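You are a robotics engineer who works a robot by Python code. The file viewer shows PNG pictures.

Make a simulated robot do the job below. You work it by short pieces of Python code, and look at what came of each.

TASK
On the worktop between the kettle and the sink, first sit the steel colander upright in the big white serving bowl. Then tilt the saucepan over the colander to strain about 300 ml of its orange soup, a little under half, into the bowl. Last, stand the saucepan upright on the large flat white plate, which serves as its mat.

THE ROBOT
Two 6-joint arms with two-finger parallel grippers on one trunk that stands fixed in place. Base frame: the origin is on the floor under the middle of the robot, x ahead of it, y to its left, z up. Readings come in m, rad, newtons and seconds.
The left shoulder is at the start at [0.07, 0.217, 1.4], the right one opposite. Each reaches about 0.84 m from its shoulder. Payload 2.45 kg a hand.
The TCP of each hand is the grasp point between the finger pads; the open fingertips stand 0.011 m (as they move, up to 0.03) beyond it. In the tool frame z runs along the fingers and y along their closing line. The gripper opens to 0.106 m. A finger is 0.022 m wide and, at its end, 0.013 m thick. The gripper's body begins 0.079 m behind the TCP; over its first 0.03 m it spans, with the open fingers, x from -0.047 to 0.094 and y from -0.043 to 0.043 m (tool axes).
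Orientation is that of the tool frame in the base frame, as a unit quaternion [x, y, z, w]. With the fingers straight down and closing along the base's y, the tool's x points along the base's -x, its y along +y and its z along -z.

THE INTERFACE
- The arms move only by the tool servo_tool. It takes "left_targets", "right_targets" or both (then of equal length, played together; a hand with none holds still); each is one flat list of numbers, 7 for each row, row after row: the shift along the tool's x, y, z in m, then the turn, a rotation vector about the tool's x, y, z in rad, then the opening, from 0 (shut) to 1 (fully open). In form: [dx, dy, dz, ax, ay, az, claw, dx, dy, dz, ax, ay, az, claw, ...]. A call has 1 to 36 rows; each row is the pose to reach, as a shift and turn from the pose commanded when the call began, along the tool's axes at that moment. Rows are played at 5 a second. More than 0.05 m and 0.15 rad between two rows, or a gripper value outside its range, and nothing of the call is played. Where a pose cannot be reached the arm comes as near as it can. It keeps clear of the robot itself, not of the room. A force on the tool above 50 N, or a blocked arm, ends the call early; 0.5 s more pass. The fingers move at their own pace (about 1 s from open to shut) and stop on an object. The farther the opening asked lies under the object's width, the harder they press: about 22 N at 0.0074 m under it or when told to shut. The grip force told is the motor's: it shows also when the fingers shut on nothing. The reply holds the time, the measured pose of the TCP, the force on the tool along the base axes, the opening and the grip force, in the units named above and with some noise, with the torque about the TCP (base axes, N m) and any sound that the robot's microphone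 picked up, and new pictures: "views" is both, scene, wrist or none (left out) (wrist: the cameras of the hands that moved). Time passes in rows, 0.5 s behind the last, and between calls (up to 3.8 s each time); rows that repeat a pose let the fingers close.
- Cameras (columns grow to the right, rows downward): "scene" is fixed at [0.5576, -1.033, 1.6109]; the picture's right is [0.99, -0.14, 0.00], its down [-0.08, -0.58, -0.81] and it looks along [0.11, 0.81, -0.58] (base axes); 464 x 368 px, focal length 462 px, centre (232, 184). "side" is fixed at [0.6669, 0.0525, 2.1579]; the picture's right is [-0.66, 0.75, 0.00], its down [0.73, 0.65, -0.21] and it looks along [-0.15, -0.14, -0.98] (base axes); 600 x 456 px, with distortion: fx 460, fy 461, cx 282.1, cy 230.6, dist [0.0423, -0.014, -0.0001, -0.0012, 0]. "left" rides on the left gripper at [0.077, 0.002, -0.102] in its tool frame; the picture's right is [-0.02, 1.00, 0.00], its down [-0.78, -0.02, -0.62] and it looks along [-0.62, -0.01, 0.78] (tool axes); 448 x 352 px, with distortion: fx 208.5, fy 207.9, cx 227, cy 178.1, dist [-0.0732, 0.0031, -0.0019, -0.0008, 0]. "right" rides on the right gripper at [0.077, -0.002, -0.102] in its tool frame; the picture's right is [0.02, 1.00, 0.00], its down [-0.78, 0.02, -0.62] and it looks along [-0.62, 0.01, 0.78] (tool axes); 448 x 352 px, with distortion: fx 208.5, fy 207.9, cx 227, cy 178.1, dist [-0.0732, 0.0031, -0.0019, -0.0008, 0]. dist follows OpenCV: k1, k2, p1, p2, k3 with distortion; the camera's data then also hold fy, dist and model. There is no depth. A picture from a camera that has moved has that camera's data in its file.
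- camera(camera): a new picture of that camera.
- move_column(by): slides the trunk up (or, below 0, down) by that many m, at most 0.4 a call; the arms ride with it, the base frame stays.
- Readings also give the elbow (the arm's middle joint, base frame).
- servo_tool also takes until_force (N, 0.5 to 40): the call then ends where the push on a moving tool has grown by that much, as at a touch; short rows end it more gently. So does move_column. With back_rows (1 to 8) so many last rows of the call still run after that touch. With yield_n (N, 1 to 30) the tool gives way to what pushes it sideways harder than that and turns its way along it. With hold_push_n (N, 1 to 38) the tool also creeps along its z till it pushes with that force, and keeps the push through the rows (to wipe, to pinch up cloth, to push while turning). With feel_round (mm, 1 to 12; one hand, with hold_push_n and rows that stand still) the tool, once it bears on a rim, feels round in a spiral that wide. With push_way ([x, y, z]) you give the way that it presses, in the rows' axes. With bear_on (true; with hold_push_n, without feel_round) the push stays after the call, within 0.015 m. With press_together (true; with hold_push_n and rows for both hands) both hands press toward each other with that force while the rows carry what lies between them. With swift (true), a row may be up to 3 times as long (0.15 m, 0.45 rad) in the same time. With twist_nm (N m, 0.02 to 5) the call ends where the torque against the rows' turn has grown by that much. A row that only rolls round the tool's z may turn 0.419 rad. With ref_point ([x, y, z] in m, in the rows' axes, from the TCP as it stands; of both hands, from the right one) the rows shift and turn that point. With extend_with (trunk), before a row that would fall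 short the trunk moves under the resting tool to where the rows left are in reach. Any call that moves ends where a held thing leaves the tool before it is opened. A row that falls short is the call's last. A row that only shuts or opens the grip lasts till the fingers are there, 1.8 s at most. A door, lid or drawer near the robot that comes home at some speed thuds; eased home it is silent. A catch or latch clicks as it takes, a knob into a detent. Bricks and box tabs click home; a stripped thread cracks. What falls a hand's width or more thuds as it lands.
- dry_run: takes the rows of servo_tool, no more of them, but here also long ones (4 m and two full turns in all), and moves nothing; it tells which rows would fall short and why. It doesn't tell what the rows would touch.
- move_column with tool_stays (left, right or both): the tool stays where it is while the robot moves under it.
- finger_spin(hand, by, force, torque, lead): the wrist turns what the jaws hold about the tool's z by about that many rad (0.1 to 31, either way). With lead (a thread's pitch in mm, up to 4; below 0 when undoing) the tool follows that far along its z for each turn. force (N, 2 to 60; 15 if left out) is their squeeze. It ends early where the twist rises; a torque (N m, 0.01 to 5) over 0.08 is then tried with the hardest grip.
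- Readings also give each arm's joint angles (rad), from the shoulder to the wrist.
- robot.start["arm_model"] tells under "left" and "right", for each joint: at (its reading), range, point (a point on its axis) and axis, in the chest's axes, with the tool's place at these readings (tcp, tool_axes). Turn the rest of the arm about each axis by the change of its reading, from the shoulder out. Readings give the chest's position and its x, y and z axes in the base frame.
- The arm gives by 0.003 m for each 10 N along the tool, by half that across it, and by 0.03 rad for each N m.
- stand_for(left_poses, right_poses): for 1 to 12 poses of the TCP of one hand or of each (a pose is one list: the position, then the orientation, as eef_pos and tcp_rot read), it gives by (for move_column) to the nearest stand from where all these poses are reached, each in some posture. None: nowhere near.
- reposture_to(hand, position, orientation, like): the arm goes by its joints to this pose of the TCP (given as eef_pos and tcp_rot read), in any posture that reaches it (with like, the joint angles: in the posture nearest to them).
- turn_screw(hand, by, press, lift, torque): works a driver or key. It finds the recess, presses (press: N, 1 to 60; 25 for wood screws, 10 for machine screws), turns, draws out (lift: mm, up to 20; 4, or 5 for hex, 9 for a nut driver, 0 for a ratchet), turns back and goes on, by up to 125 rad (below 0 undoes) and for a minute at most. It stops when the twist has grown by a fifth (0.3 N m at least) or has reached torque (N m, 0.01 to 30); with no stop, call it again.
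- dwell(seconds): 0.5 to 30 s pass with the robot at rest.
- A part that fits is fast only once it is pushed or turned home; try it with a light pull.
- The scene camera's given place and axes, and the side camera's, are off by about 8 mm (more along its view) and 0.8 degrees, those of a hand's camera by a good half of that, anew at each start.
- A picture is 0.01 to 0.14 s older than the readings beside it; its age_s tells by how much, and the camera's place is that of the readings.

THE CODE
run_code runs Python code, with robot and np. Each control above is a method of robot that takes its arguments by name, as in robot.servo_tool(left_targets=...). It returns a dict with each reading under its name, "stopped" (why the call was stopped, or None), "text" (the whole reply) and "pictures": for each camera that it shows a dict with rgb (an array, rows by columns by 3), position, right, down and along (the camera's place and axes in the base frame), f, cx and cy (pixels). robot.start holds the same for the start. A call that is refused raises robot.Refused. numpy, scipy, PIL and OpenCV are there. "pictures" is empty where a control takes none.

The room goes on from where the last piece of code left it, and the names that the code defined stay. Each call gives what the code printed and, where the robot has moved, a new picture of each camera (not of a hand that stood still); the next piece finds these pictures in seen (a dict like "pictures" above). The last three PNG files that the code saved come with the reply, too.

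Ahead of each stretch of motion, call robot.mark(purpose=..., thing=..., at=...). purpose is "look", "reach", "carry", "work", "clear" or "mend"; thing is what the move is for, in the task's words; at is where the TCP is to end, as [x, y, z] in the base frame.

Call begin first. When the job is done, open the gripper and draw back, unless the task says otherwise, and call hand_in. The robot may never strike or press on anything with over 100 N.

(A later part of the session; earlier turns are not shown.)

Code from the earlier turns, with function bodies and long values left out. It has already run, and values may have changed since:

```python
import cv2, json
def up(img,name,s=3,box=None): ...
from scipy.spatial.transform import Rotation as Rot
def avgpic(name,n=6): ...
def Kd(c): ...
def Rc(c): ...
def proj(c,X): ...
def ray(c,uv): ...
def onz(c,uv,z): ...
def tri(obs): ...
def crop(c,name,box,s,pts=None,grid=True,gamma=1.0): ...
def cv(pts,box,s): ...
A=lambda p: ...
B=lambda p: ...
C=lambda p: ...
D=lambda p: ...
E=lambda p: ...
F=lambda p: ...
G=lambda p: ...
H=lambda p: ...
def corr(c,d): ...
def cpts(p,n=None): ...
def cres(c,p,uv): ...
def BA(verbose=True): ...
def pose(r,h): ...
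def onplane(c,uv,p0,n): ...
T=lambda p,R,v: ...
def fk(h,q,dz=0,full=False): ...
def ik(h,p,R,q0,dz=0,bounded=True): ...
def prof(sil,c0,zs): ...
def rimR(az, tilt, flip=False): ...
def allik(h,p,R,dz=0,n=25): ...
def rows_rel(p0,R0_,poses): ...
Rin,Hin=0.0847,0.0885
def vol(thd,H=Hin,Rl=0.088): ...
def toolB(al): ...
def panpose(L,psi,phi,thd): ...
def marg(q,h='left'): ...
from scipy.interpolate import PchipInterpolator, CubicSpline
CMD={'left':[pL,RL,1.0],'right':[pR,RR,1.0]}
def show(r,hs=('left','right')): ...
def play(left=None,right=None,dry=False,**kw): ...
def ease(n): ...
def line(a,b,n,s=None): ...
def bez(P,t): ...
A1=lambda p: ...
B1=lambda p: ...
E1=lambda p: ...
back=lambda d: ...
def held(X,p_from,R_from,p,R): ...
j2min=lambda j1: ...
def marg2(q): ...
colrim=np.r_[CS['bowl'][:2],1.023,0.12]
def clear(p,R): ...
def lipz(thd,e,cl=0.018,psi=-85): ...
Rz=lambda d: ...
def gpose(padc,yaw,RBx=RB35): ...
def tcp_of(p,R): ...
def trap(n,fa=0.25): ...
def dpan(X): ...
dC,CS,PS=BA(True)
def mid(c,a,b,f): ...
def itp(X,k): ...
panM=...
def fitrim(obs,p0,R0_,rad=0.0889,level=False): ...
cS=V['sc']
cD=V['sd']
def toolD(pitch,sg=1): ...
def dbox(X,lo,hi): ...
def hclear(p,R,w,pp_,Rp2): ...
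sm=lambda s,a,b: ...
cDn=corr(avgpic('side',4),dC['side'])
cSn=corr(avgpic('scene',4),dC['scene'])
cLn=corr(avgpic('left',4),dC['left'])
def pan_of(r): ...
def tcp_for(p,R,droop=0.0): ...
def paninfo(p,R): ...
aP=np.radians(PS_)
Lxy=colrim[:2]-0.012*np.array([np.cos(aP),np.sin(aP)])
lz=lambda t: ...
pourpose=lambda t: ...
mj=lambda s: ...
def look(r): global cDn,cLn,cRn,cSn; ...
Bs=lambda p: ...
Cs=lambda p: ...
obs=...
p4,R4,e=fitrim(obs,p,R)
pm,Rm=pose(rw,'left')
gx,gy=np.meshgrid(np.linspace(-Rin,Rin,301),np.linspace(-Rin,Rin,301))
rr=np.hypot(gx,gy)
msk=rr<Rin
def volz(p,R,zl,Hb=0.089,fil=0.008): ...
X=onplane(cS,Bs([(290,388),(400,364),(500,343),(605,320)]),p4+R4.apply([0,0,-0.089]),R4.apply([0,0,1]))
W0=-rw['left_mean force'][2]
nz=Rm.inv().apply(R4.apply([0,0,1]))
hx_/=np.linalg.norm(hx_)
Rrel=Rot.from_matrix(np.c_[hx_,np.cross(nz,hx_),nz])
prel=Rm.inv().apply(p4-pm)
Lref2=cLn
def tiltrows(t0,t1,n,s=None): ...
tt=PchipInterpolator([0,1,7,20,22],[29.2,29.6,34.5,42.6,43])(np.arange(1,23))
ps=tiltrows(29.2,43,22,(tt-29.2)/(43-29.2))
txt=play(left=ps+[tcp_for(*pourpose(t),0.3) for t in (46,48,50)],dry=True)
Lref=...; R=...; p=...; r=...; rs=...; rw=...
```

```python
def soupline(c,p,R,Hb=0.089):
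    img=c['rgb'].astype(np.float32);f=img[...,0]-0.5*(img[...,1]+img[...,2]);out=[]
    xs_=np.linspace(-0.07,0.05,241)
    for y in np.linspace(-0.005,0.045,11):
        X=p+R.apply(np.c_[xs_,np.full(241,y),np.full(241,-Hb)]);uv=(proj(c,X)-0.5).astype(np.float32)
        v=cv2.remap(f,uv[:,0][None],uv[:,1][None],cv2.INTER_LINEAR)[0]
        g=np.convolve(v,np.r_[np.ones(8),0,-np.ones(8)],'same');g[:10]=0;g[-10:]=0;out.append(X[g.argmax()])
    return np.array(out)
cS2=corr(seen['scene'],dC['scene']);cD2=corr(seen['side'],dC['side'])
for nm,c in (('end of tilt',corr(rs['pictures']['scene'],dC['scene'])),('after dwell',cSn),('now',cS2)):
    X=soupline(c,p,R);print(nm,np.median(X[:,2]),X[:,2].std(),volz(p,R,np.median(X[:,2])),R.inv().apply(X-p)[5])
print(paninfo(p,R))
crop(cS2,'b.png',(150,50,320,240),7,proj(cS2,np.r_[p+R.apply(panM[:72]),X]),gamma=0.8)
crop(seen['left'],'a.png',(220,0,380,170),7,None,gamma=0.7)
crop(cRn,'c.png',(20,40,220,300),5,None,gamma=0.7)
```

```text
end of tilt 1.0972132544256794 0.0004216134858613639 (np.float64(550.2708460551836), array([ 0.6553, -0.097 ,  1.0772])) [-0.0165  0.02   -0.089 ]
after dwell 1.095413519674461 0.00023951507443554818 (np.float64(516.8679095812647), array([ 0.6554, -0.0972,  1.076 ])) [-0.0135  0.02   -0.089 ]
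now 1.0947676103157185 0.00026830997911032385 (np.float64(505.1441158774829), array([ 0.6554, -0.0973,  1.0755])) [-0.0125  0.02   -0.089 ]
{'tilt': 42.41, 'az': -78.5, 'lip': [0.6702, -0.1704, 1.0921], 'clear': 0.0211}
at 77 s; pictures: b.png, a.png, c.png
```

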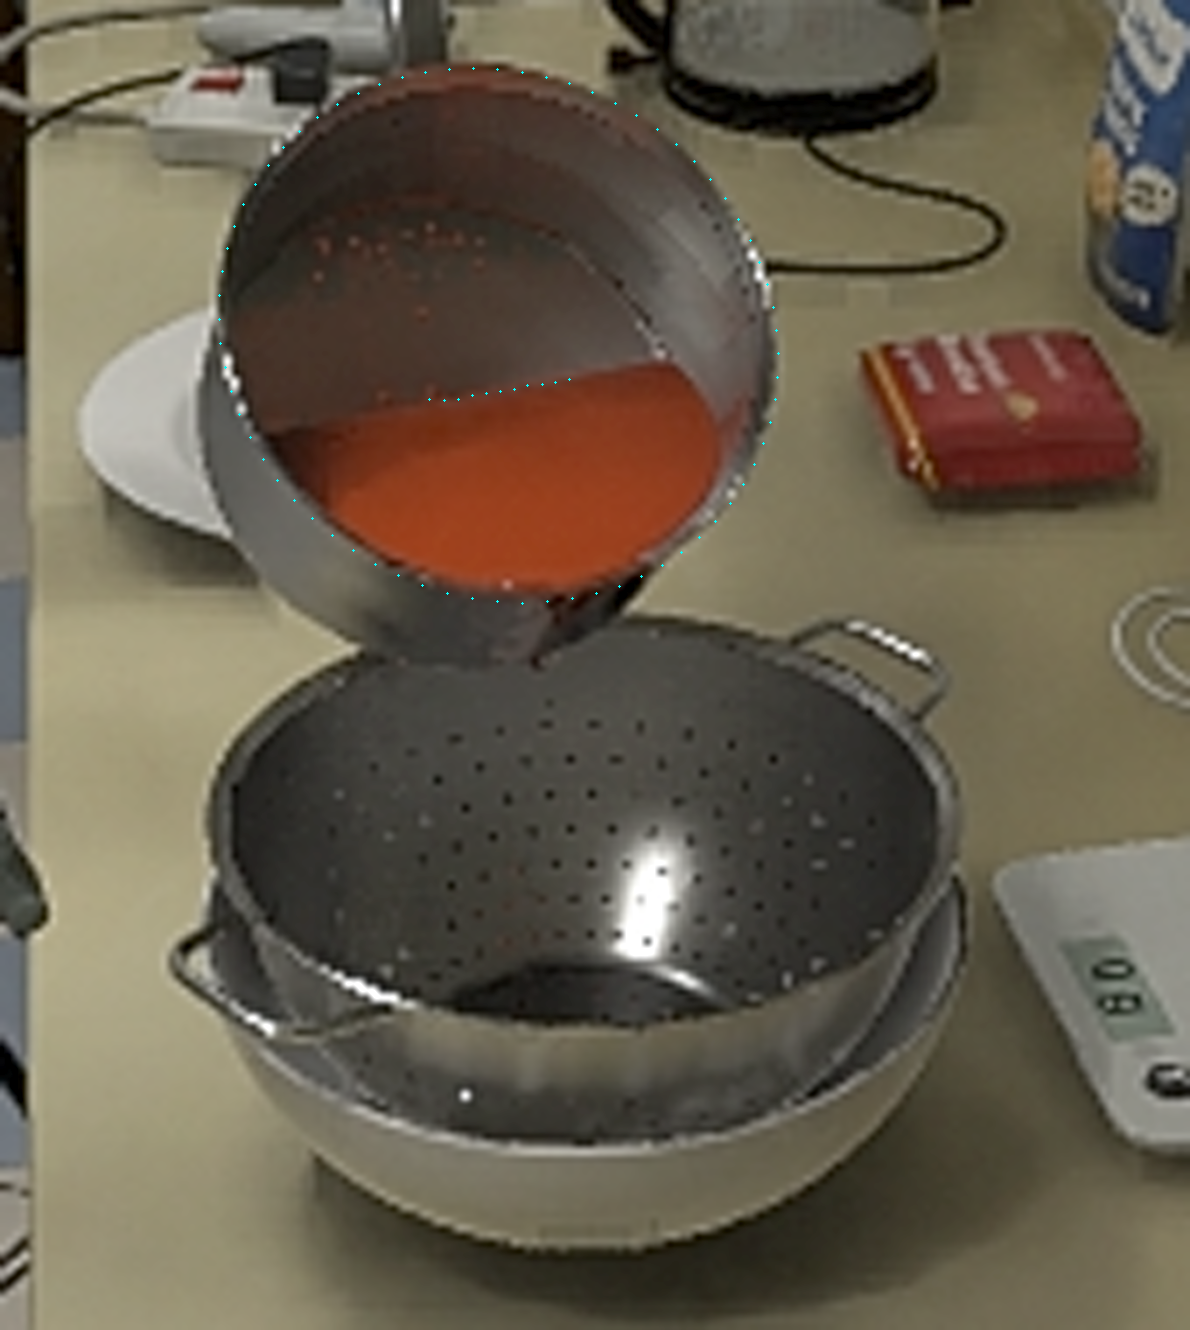

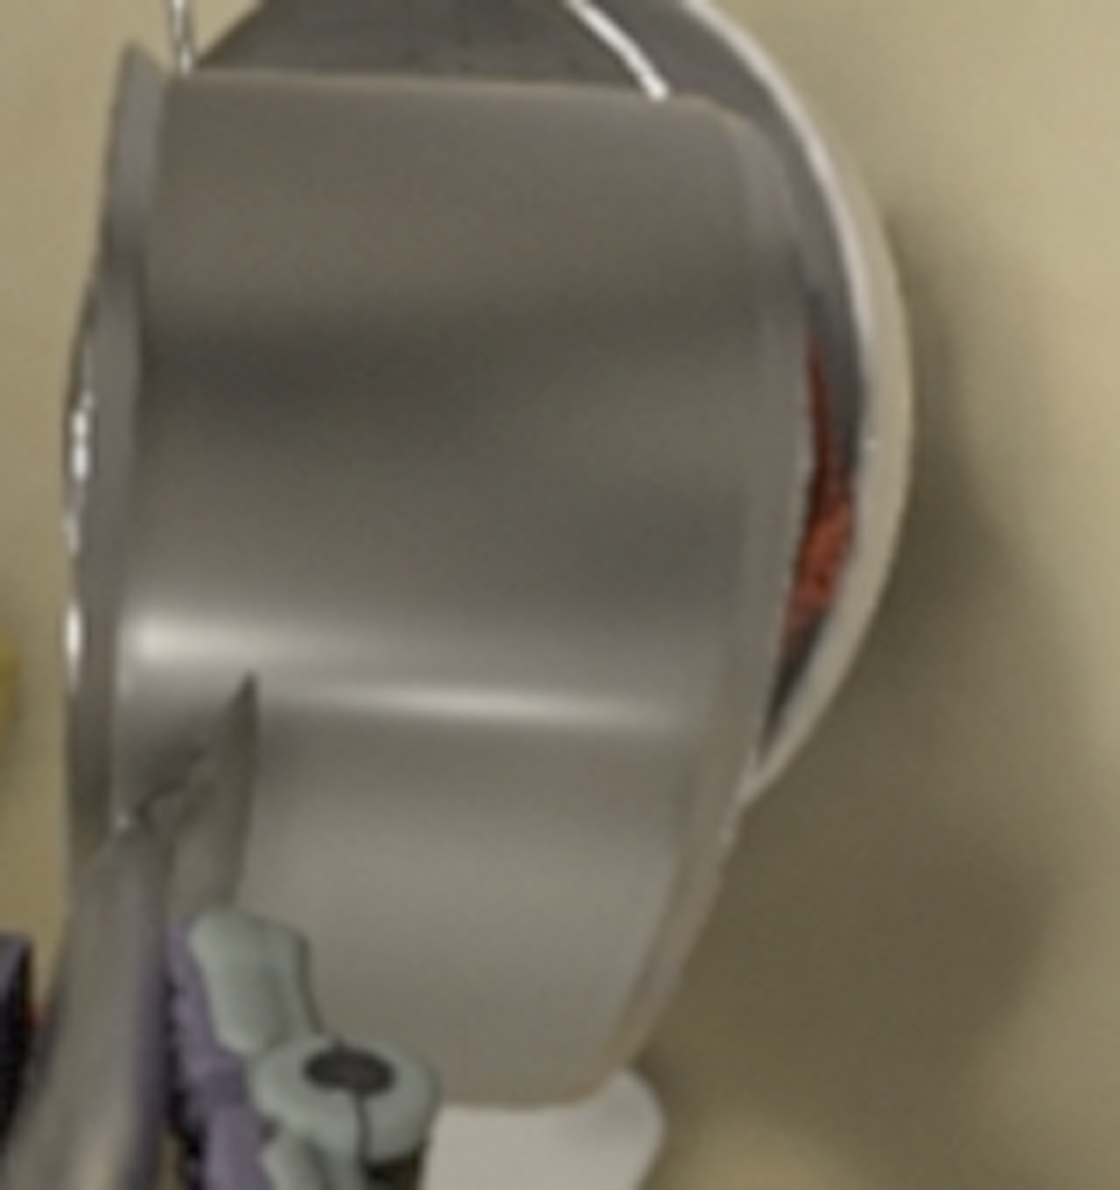

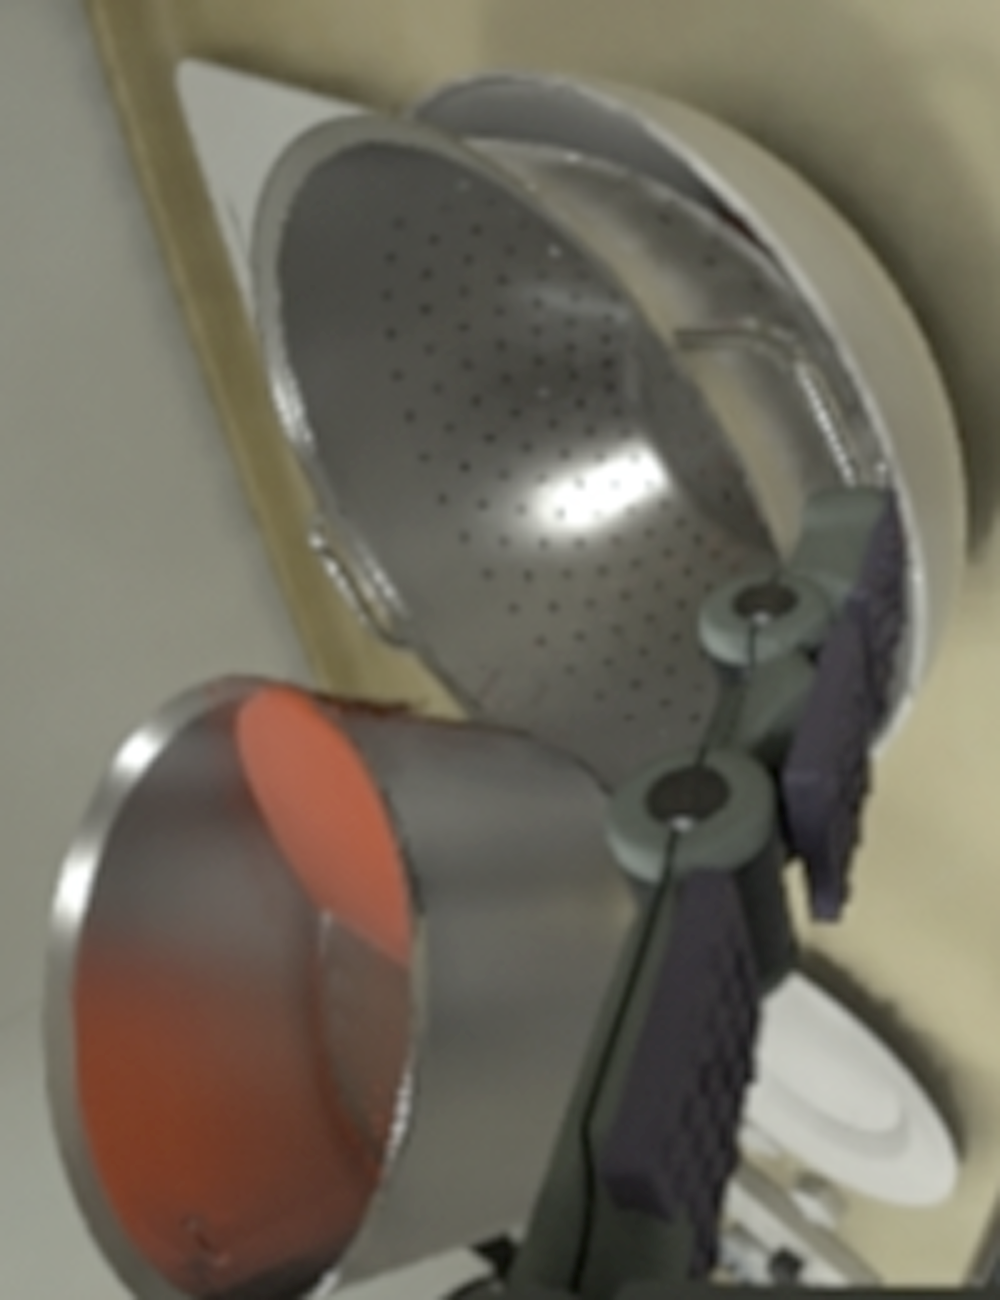

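```python
for k in(0,):
    Lxy_old=Lxy.copy()
    Lxy=colrim[:2]+0.012*np.array([np.cos(aP),np.sin(aP)])
    lz=lambda t:np.interp(t,[0,10,20,30,40,50,55],[1.136,1.123,1.111,1.098,1.085,1.073,1.068])
ps=tiltrows(43,51.1,13)
print([round(float(clear(w[0]+w[1].apply(prel),w[1]*Rrel)),3) for w in ps])
txt=play(left=ps+[tcp_for(*pourpose(t),0.3) for t in (52,53)],dry=True);print(txt)
if 'every row' in txt:
    robot.mark(purpose='work',thing='saucepan',at=ps[-1][0].tolist())
    r=play(left=ps,views='both');show(r,['left']);rs=r
    rw=robot.dwell(seconds=2.0);show(rw,['left'])
    cSn=corr(robot.camera(camera='scene')['pictures']['scene'],dC['scene'])
    p,R=pan_of(rw);print(paninfo(p,R))
    for nm,c in (('end of tilt',corr(rs['pictures']['scene'],dC['scene'])),('after dwell',cSn)):
        X=soupline(c,p,R);print(nm,np.median(X[:,2]),X[:,2].std(),volz(p,R,np.median(X[:,2])))
    print('by weight',(W0+rw['left_mean force'][2])/9.81*1000)
    up(np.hstack([rs['pictures']['scene']['rgb'][50:240,160:300],cSn['rgb'][50:240,160:300]]),'b.png',5)
    up(np.hstack([Lref['rgb'][0:320,130:380],rs['pictures']['left']['rgb'][0:320,130:380]]),'a.png',2.8)
```

```text
blend [-0.0046  0.0236  0.0096] [0. 0. 0.]
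[0.021, 0.022, 0.022, 0.023, 0.023, 0.023, 0.023, 0.023, 0.023, 0.024, 0.024, 0.024, 0.024]
every row is in reach
t 85.6 stopped None chest [0.0068, -0.0025, 1.3991]
left {'eef_pos': [0.6423, -0.0217, 1.2774], 'tcp_rot': [-0.113, 0.916, -0.385, 0.016], 'ft_force': [-0.2, 0.5, -9.5], 'torque': [0.99, 0.17, -0.01], 'width': 0.0171, 'grip_force': 21.3, 'joint angles': [1.005, -0.187, 0.0, 1.187, 0.674, -1.838, 0.696], 'elbow': [0.331, 0.1635, 1.2672]}
  > left joints allow a turn about the tool's z of: [3.665, -2.269]
t 88.6 stopped None chest [0.0068, -0.0024, 1.3991]
left {'eef_pos': [0.6424, -0.0215, 1.2774], 'tcp_rot': [-0.113, 0.916, -0.385, 0.016], 'ft_force': [0.4, 0.7, -10.2], 'mean force': [0.02, 0.19, -10.27], 'torque': [0.94, 0.24, 0.03], 'width': 0.0169, 'grip_force': 22.1, 'joint angles': [1.005, -0.187, 0.0, 1.187, 0.674, -1.838, 0.698], 'elbow': [0.331, 0.1635, 1.2672]}
{'tilt': 50.89, 'az': -78.8, 'lip': [0.6744, -0.1948, 1.0721], 'clear': 0.0236}
end of tilt 1.0806244349146268 0.0007582615096873434 (np.float64(420.0816910503936), array([ 0.6607, -0.1261,  1.0628]))
after dwell 1.080649037633554 0.00029592496805579095 (np.float64(420.48313179780473), array([ 0.6607, -0.1261,  1.0628]))
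by weight 247.70642201834858
at 90 s; pictures: scene, left, side, b.png, a.png
```

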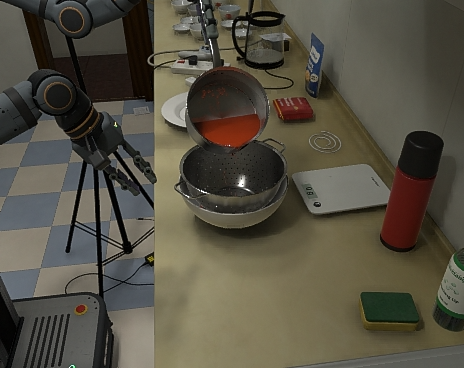

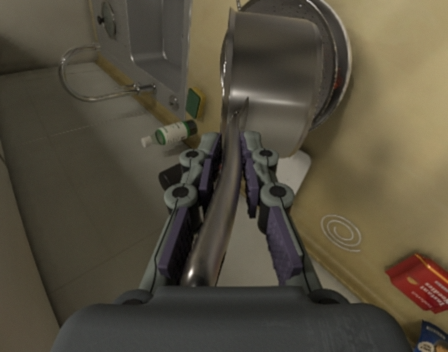

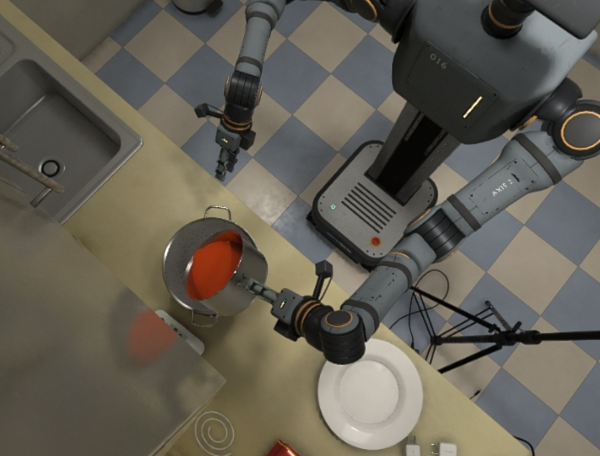

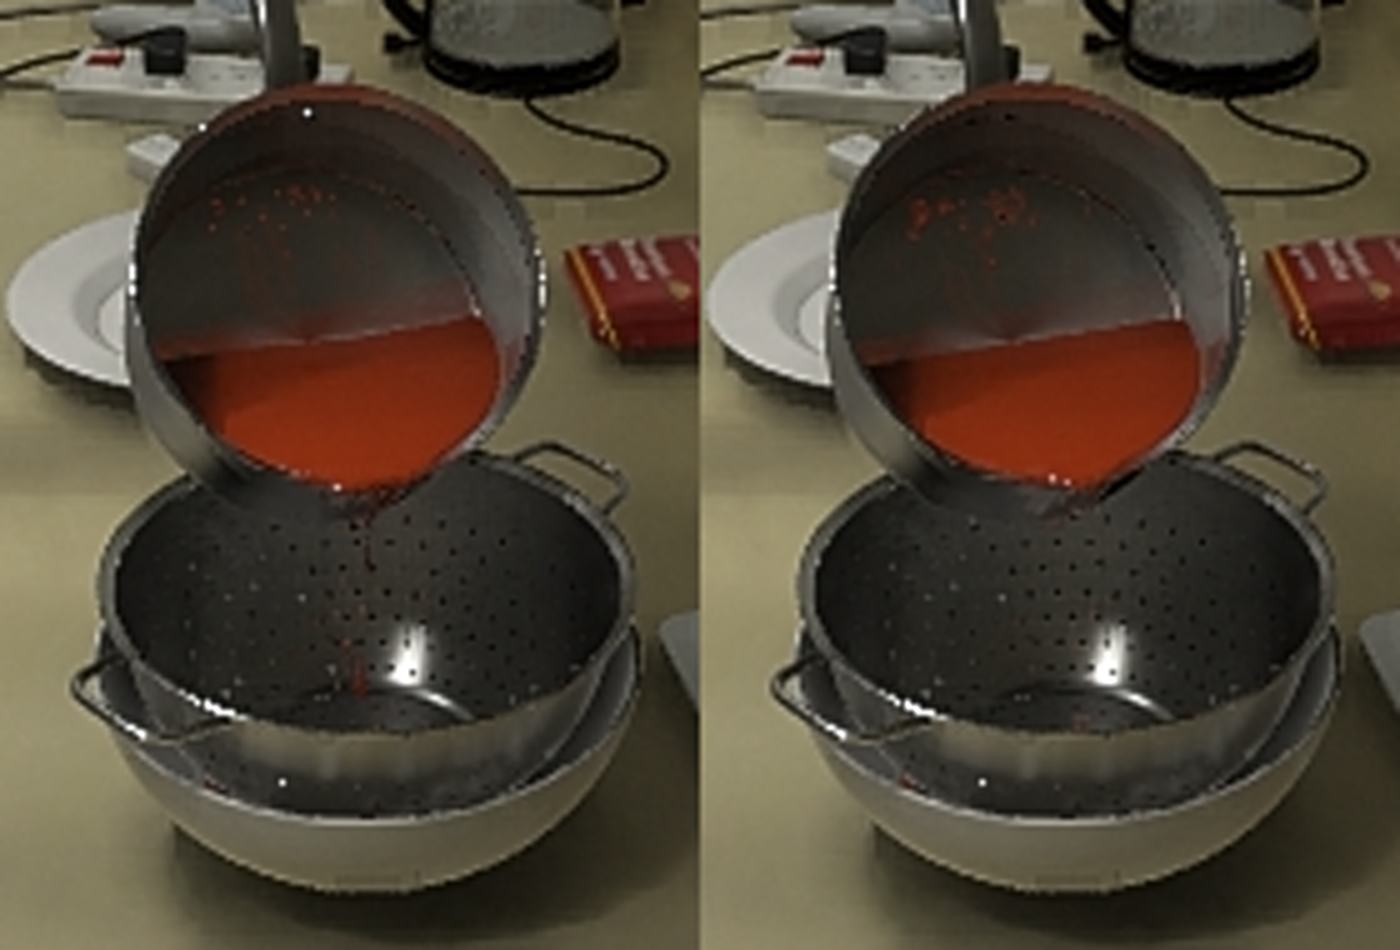

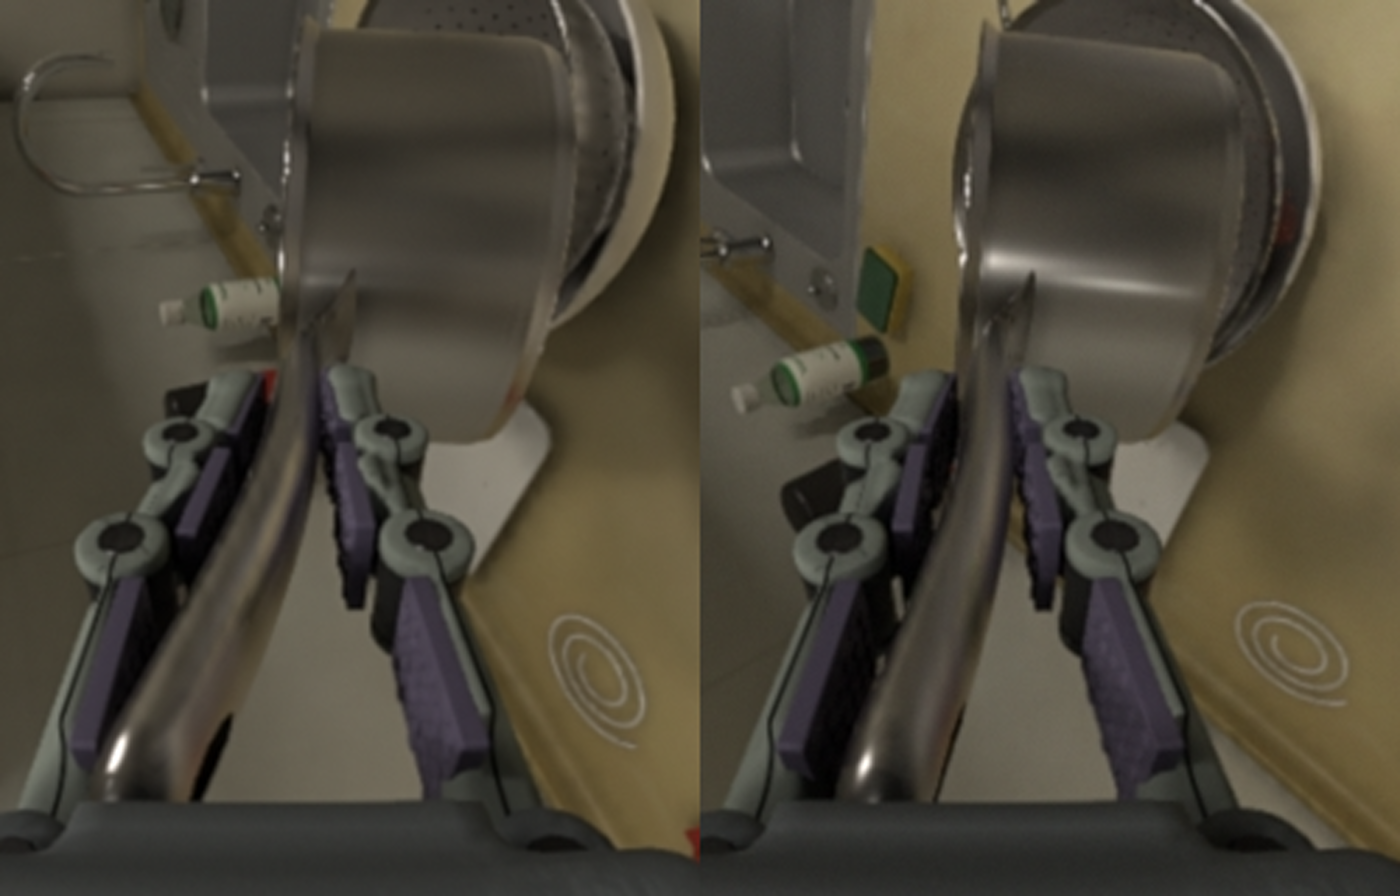

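```python
cS2=corr(seen['scene'],dC['scene']);cD2=corr(seen['side'],dC['side'])
crop(cS2,'b.png',(170,55,285,165),10,None,gamma=0.8)
crop(cD2,'c.png',(170,215,290,330),10,None,gamma=0.8)
up(np.hstack([Lref['rgb'][0:320,130:380],seen['left']['rgb'][0:320,130:380]]),'a.png',2.8)
```

```text
at 90 s; pictures: b.png, c.png, a.png
```

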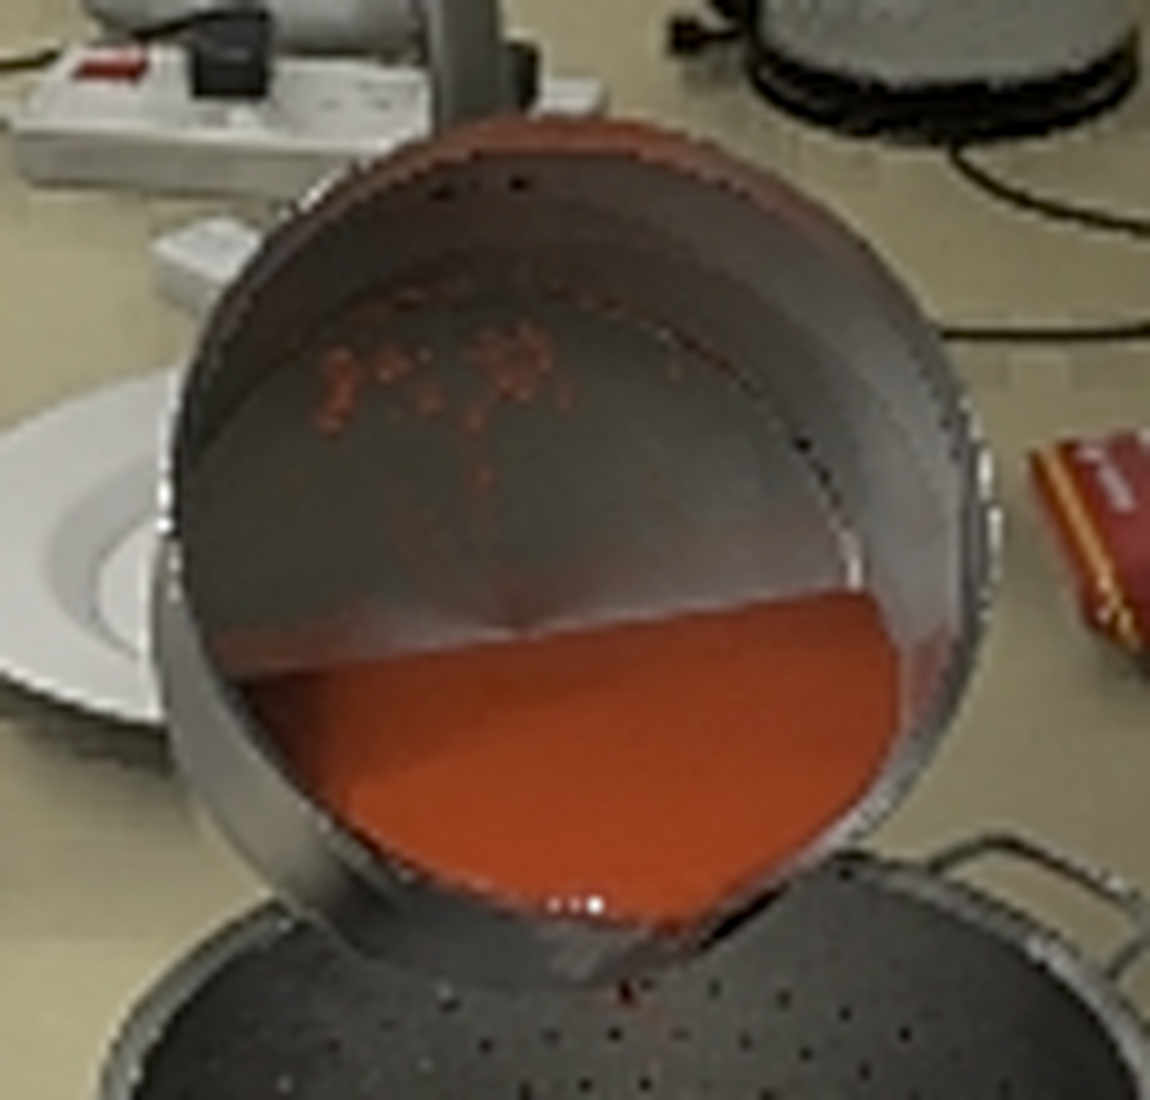

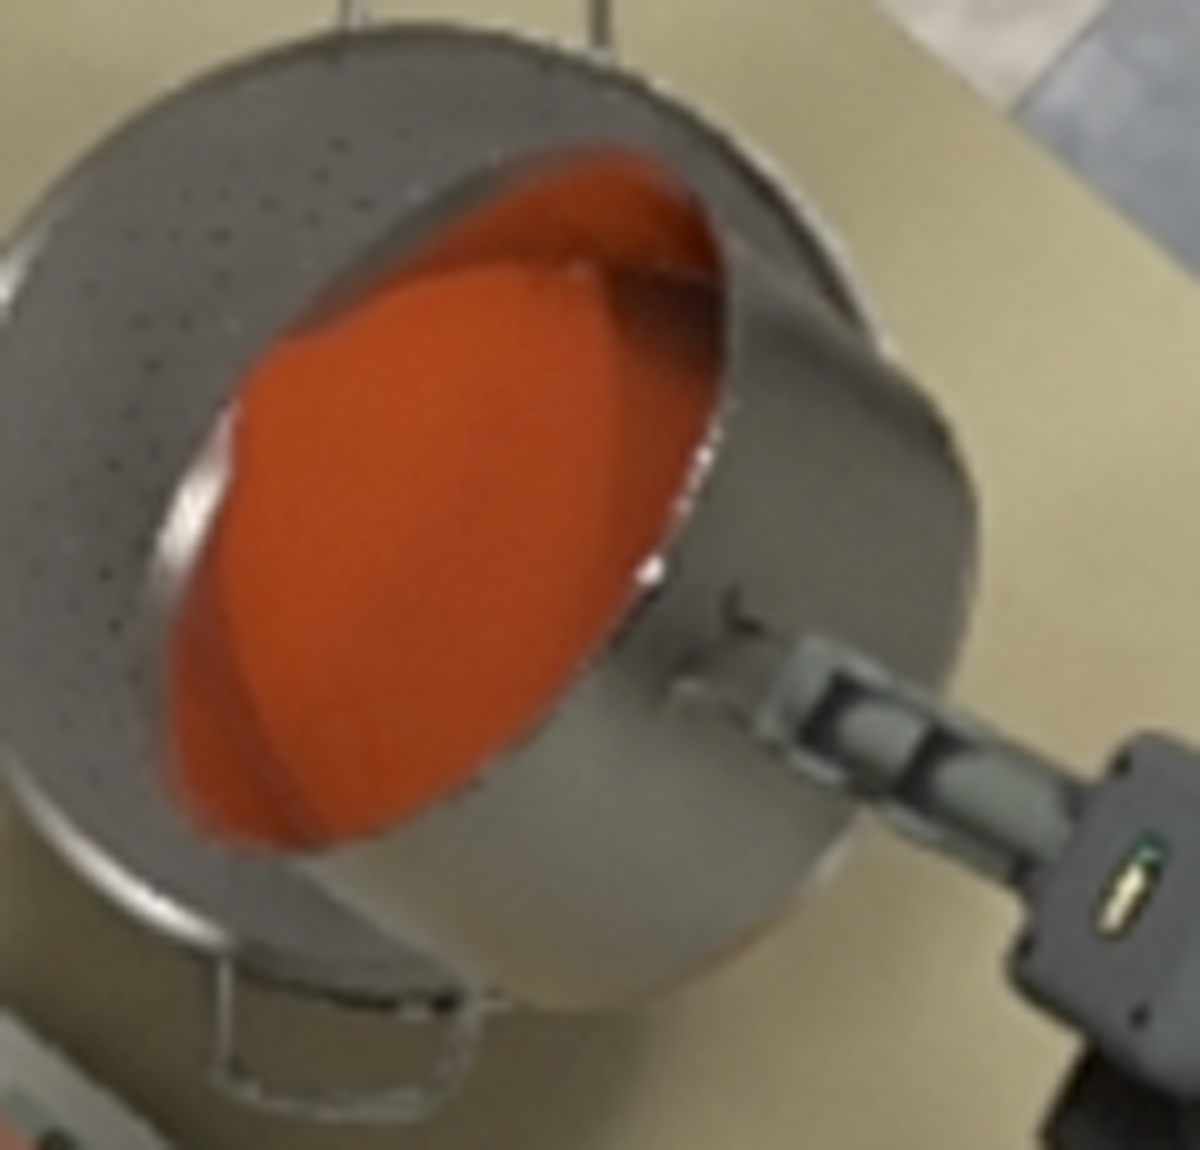

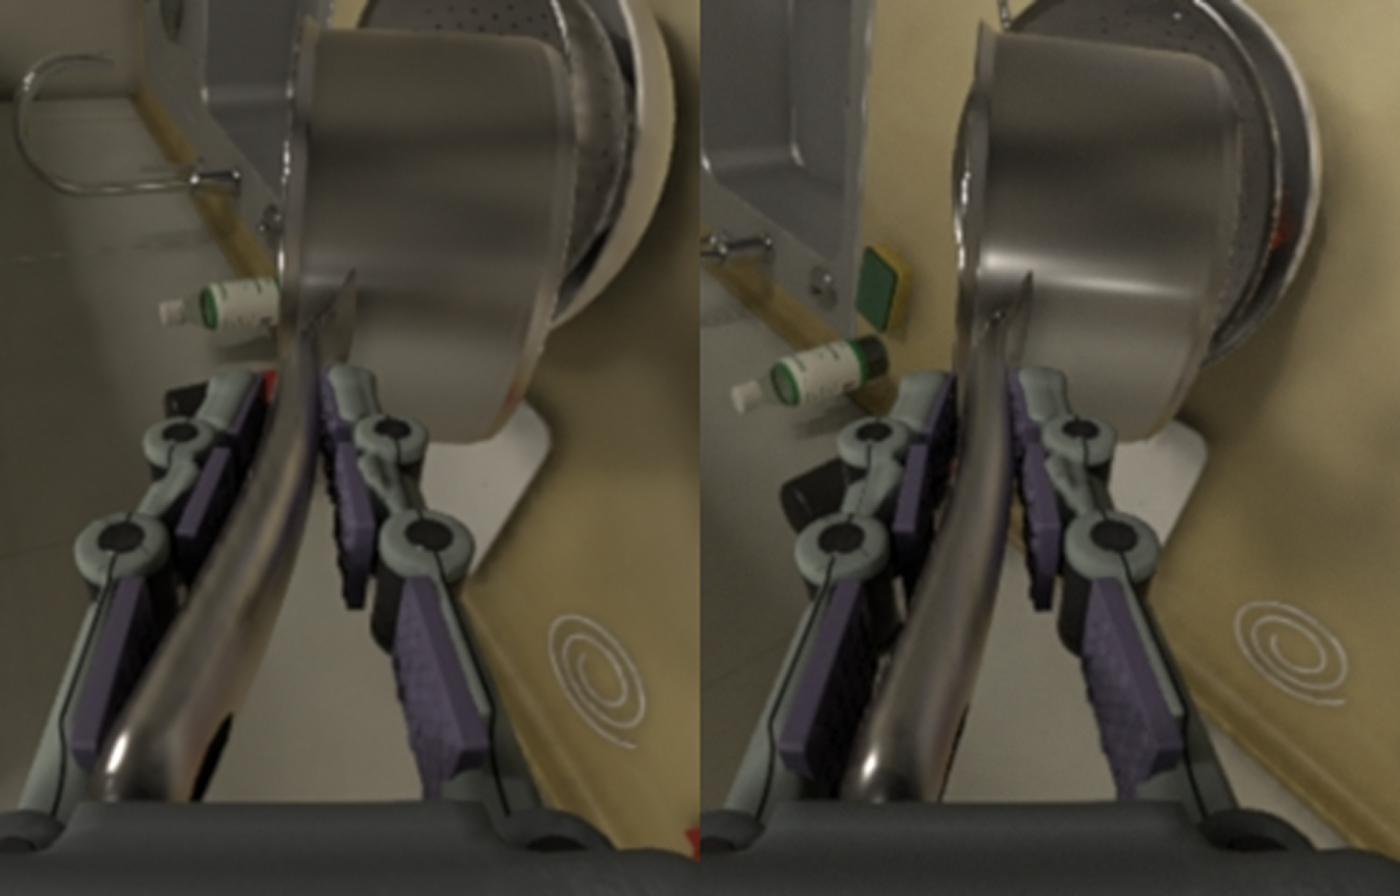

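```python
obs=[(cS,cv([(158,500),(190,350),(280,220),(420,135),(570,113),(720,150),(860,240),(960,380),(1001,530),(970,700),(870,840),(740,925),(610,945),(460,912),(320,825),(205,670)],(170,55),10)),
 (cD,cv([(140,640),(160,520),(225,400),(320,290),(450,185),(590,135),(690,170),(735,290),(715,450),(645,600),(545,725),(420,818),(290,857),(180,820)],(170,215),10))]
p5,R5,e=fitrim(obs,p,R);print(p5-p,np.degrees((R.inv()*R5).as_rotvec()),e,paninfo(p5,R5))
pm,Rm=pose(rw,'left');print('in tool',Rm.inv().apply(p5-pm),Rm.inv().apply(R5.apply([0,0,1])))
for Hb in (0.086,0.089):
    X=soupline(cS2,p5,R5,Hb);v1=volz(p5,R5,np.median(X[:,2]),Hb)[0]
    X0=onplane(cS,Bs([(290,388),(400,364),(500,343),(605,320)]),p4+R4.apply([0,0,-Hb]),R4.apply([0,0,1]));v0=volz(p4,R4,X0[:,2].mean(),Hb)[0]
    print(Hb,np.median(X[:,2]),X[:,2].std(),v0,v1,v0-v1,volz(np.array([0,0,0.9742]),Rz(0),0.9162,Hb)[0])
lip5=np.array(paninfo(p5,R5)['lip']);ax5=np.cross([0,0,1],[np.cos(aP),np.sin(aP),0])
def more(d,sh=(0,0,0)):
    Q=Rot.from_rotvec(ax5*np.radians(d));return lip5+Q.apply(CMD['left'][0]-lip5)+sh,Q*CMD['left'][1],0.0
print(play(left=[more(d) for d in (1,2,3,4,5,6)],dry=True))
```

```text
[ 0.003  -0.0132  0.0101] [ 2.0835 -5.8568  2.5173] 0.4334646369284007 {'tilt': 45.11, 'az': -81.9, 'lip': [0.6754, -0.2151, 1.0882], 'clear': 0.039}
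in tool [-0.0019 -0.0044  0.1837] [ 0.0968 -0.9953  0.0073]
0.086 1.091343638194225 0.00015505424971388651 619.5391300663828 415.4752378474731 204.06389221890964 623.7571707499584
0.089 1.089820062763395 0.00016219323931899933 640.2912010954684 425.1475418734429 215.14365922202552 691.3495336392931
every row is in reach
at 95 s; pictures: scene, side
```

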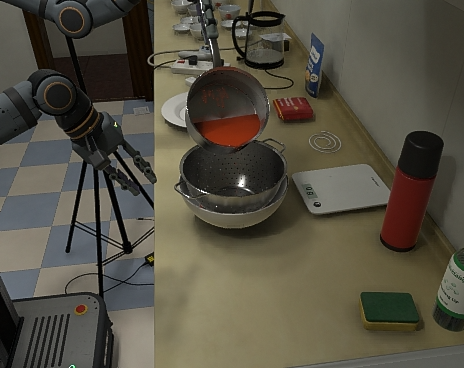

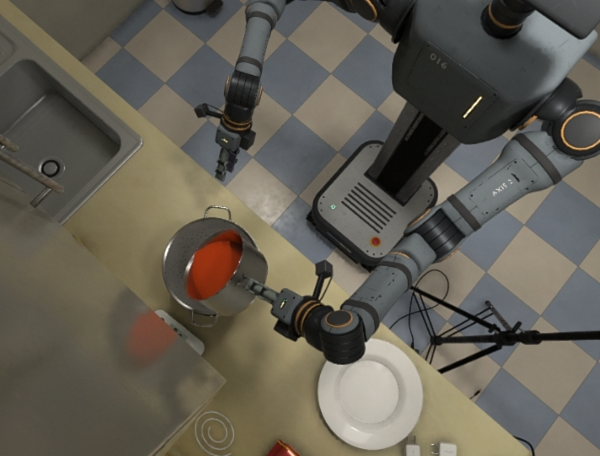

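```python
def sethand(p_,R_,r):
    global Rrel,prel
    pm,Rm=pose(r,'left');prel=Rm.inv().apply(p_-pm)
    nz=Rm.inv().apply(R_.apply([0,0,1]));h=np.array([prel[0],0,0.15]);h-=nz*(h@nz);h/=np.linalg.norm(h)
    Rrel=Rot.from_matrix(np.c_[h,np.cross(nz,h),nz])
sethand(p5,R5,rw);Lref=seen['left']
ps=[more(4.7*t,np.array([-0.002,0.010,-0.012])*t) for t in ease(8)]
txt=play(left=ps,dry=True);print(txt)
if 'every row' in txt:
    robot.mark(purpose='work',thing='saucepan',at=ps[-1][0].tolist())
    r=play(left=ps+[ps[-1]]*4,views='both');show(r,['left']);rs=r
    rw=robot.dwell(seconds=2.0);show(rw,['left'])
    cSn=corr(robot.camera(camera='scene')['pictures']['scene'],dC['scene']);cDn=corr(robot.camera(camera='side')['pictures']['side'],dC['side'])
    p,R=pan_of(rw);print(paninfo(p,R))
    for nm,c in (('end of tilt',corr(rs['pictures']['scene'],dC['scene'])),('after dwell',cSn)):
        X=soupline(c,p,R);print(nm,np.median(X[:,2]),X[:,2].std(),volz(p,R,np.median(X[:,2])))
    print('by weight',(12.6+rw['left_mean force'][2])/9.81*1000)
    up(np.hstack([Lref['rgb'][0:320,130:380],rs['pictures']['left']['rgb'][0:320,130:380]]),'a.png',2.8)
    Xr=p+R.apply(panM[:72])
    crop(cSn,'b.png',(170,60,295,200),10,proj(cSn,np.r_[Xr,X]),gamma=0.8)
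    crop(cDn,'c.png',(170,215,290,330),10,proj(cDn,Xr),gamma=0.8)
```

```text
every row is in reach
t 103.3 stopped None chest [0.0069, -0.0025, 1.3991]
left {'eef_pos': [0.6425, -0.0271, 1.2808], 'tcp_rot': [-0.115, 0.93, -0.349, 0.014], 'ft_force': [0.1, -0.4, -10.5], 'mean force': [-0.15, -0.03, -9.89], 'torque': [0.82, 0.17, 0.01], 'width': 0.0153, 'grip_force': 21.5, 'joint angles': [1.058, -0.22, 0.0, 1.134, 0.586, -1.871, 0.698], 'elbow': [0.3386, 0.152, 1.2819]}
  > left joints allow a turn about the tool's z of: [3.665, -2.269]
t 106.2 stopped None chest [0.0068, -0.0025, 1.3991]
left {'eef_pos': [0.6424, -0.027, 1.281], 'tcp_rot': [-0.115, 0.93, -0.349, 0.014], 'ft_force': [-0.3, 0.8, -9.8], 'mean force': [-0.02, 0.15, -9.69], 'torque': [0.79, 0.16, 0.03], 'width': 0.0153, 'grip_force': 21.7, 'joint angles': [1.058, -0.22, 0.0, 1.136, 0.586, -1.871, 0.698], 'elbow': [0.3386, 0.152, 1.2819]}
{'tilt': 49.54, 'az': -81.7, 'lip': [0.673, -0.2056, 1.0772], 'clear': 0.0306}
end of tilt 1.0824838083699007 0.0009608822874421211 (np.float64(394.2265161988324), array([ 0.6628, -0.1355,  1.0651]))
after dwell 1.0821034835809256 0.0003350760842975392 (np.float64(388.2693108965773), array([ 0.6628, -0.1355,  1.0648]))
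by weight 296.63608562691127
at 108 s; pictures: scene, left, side, a.png, b.png, c.png
```

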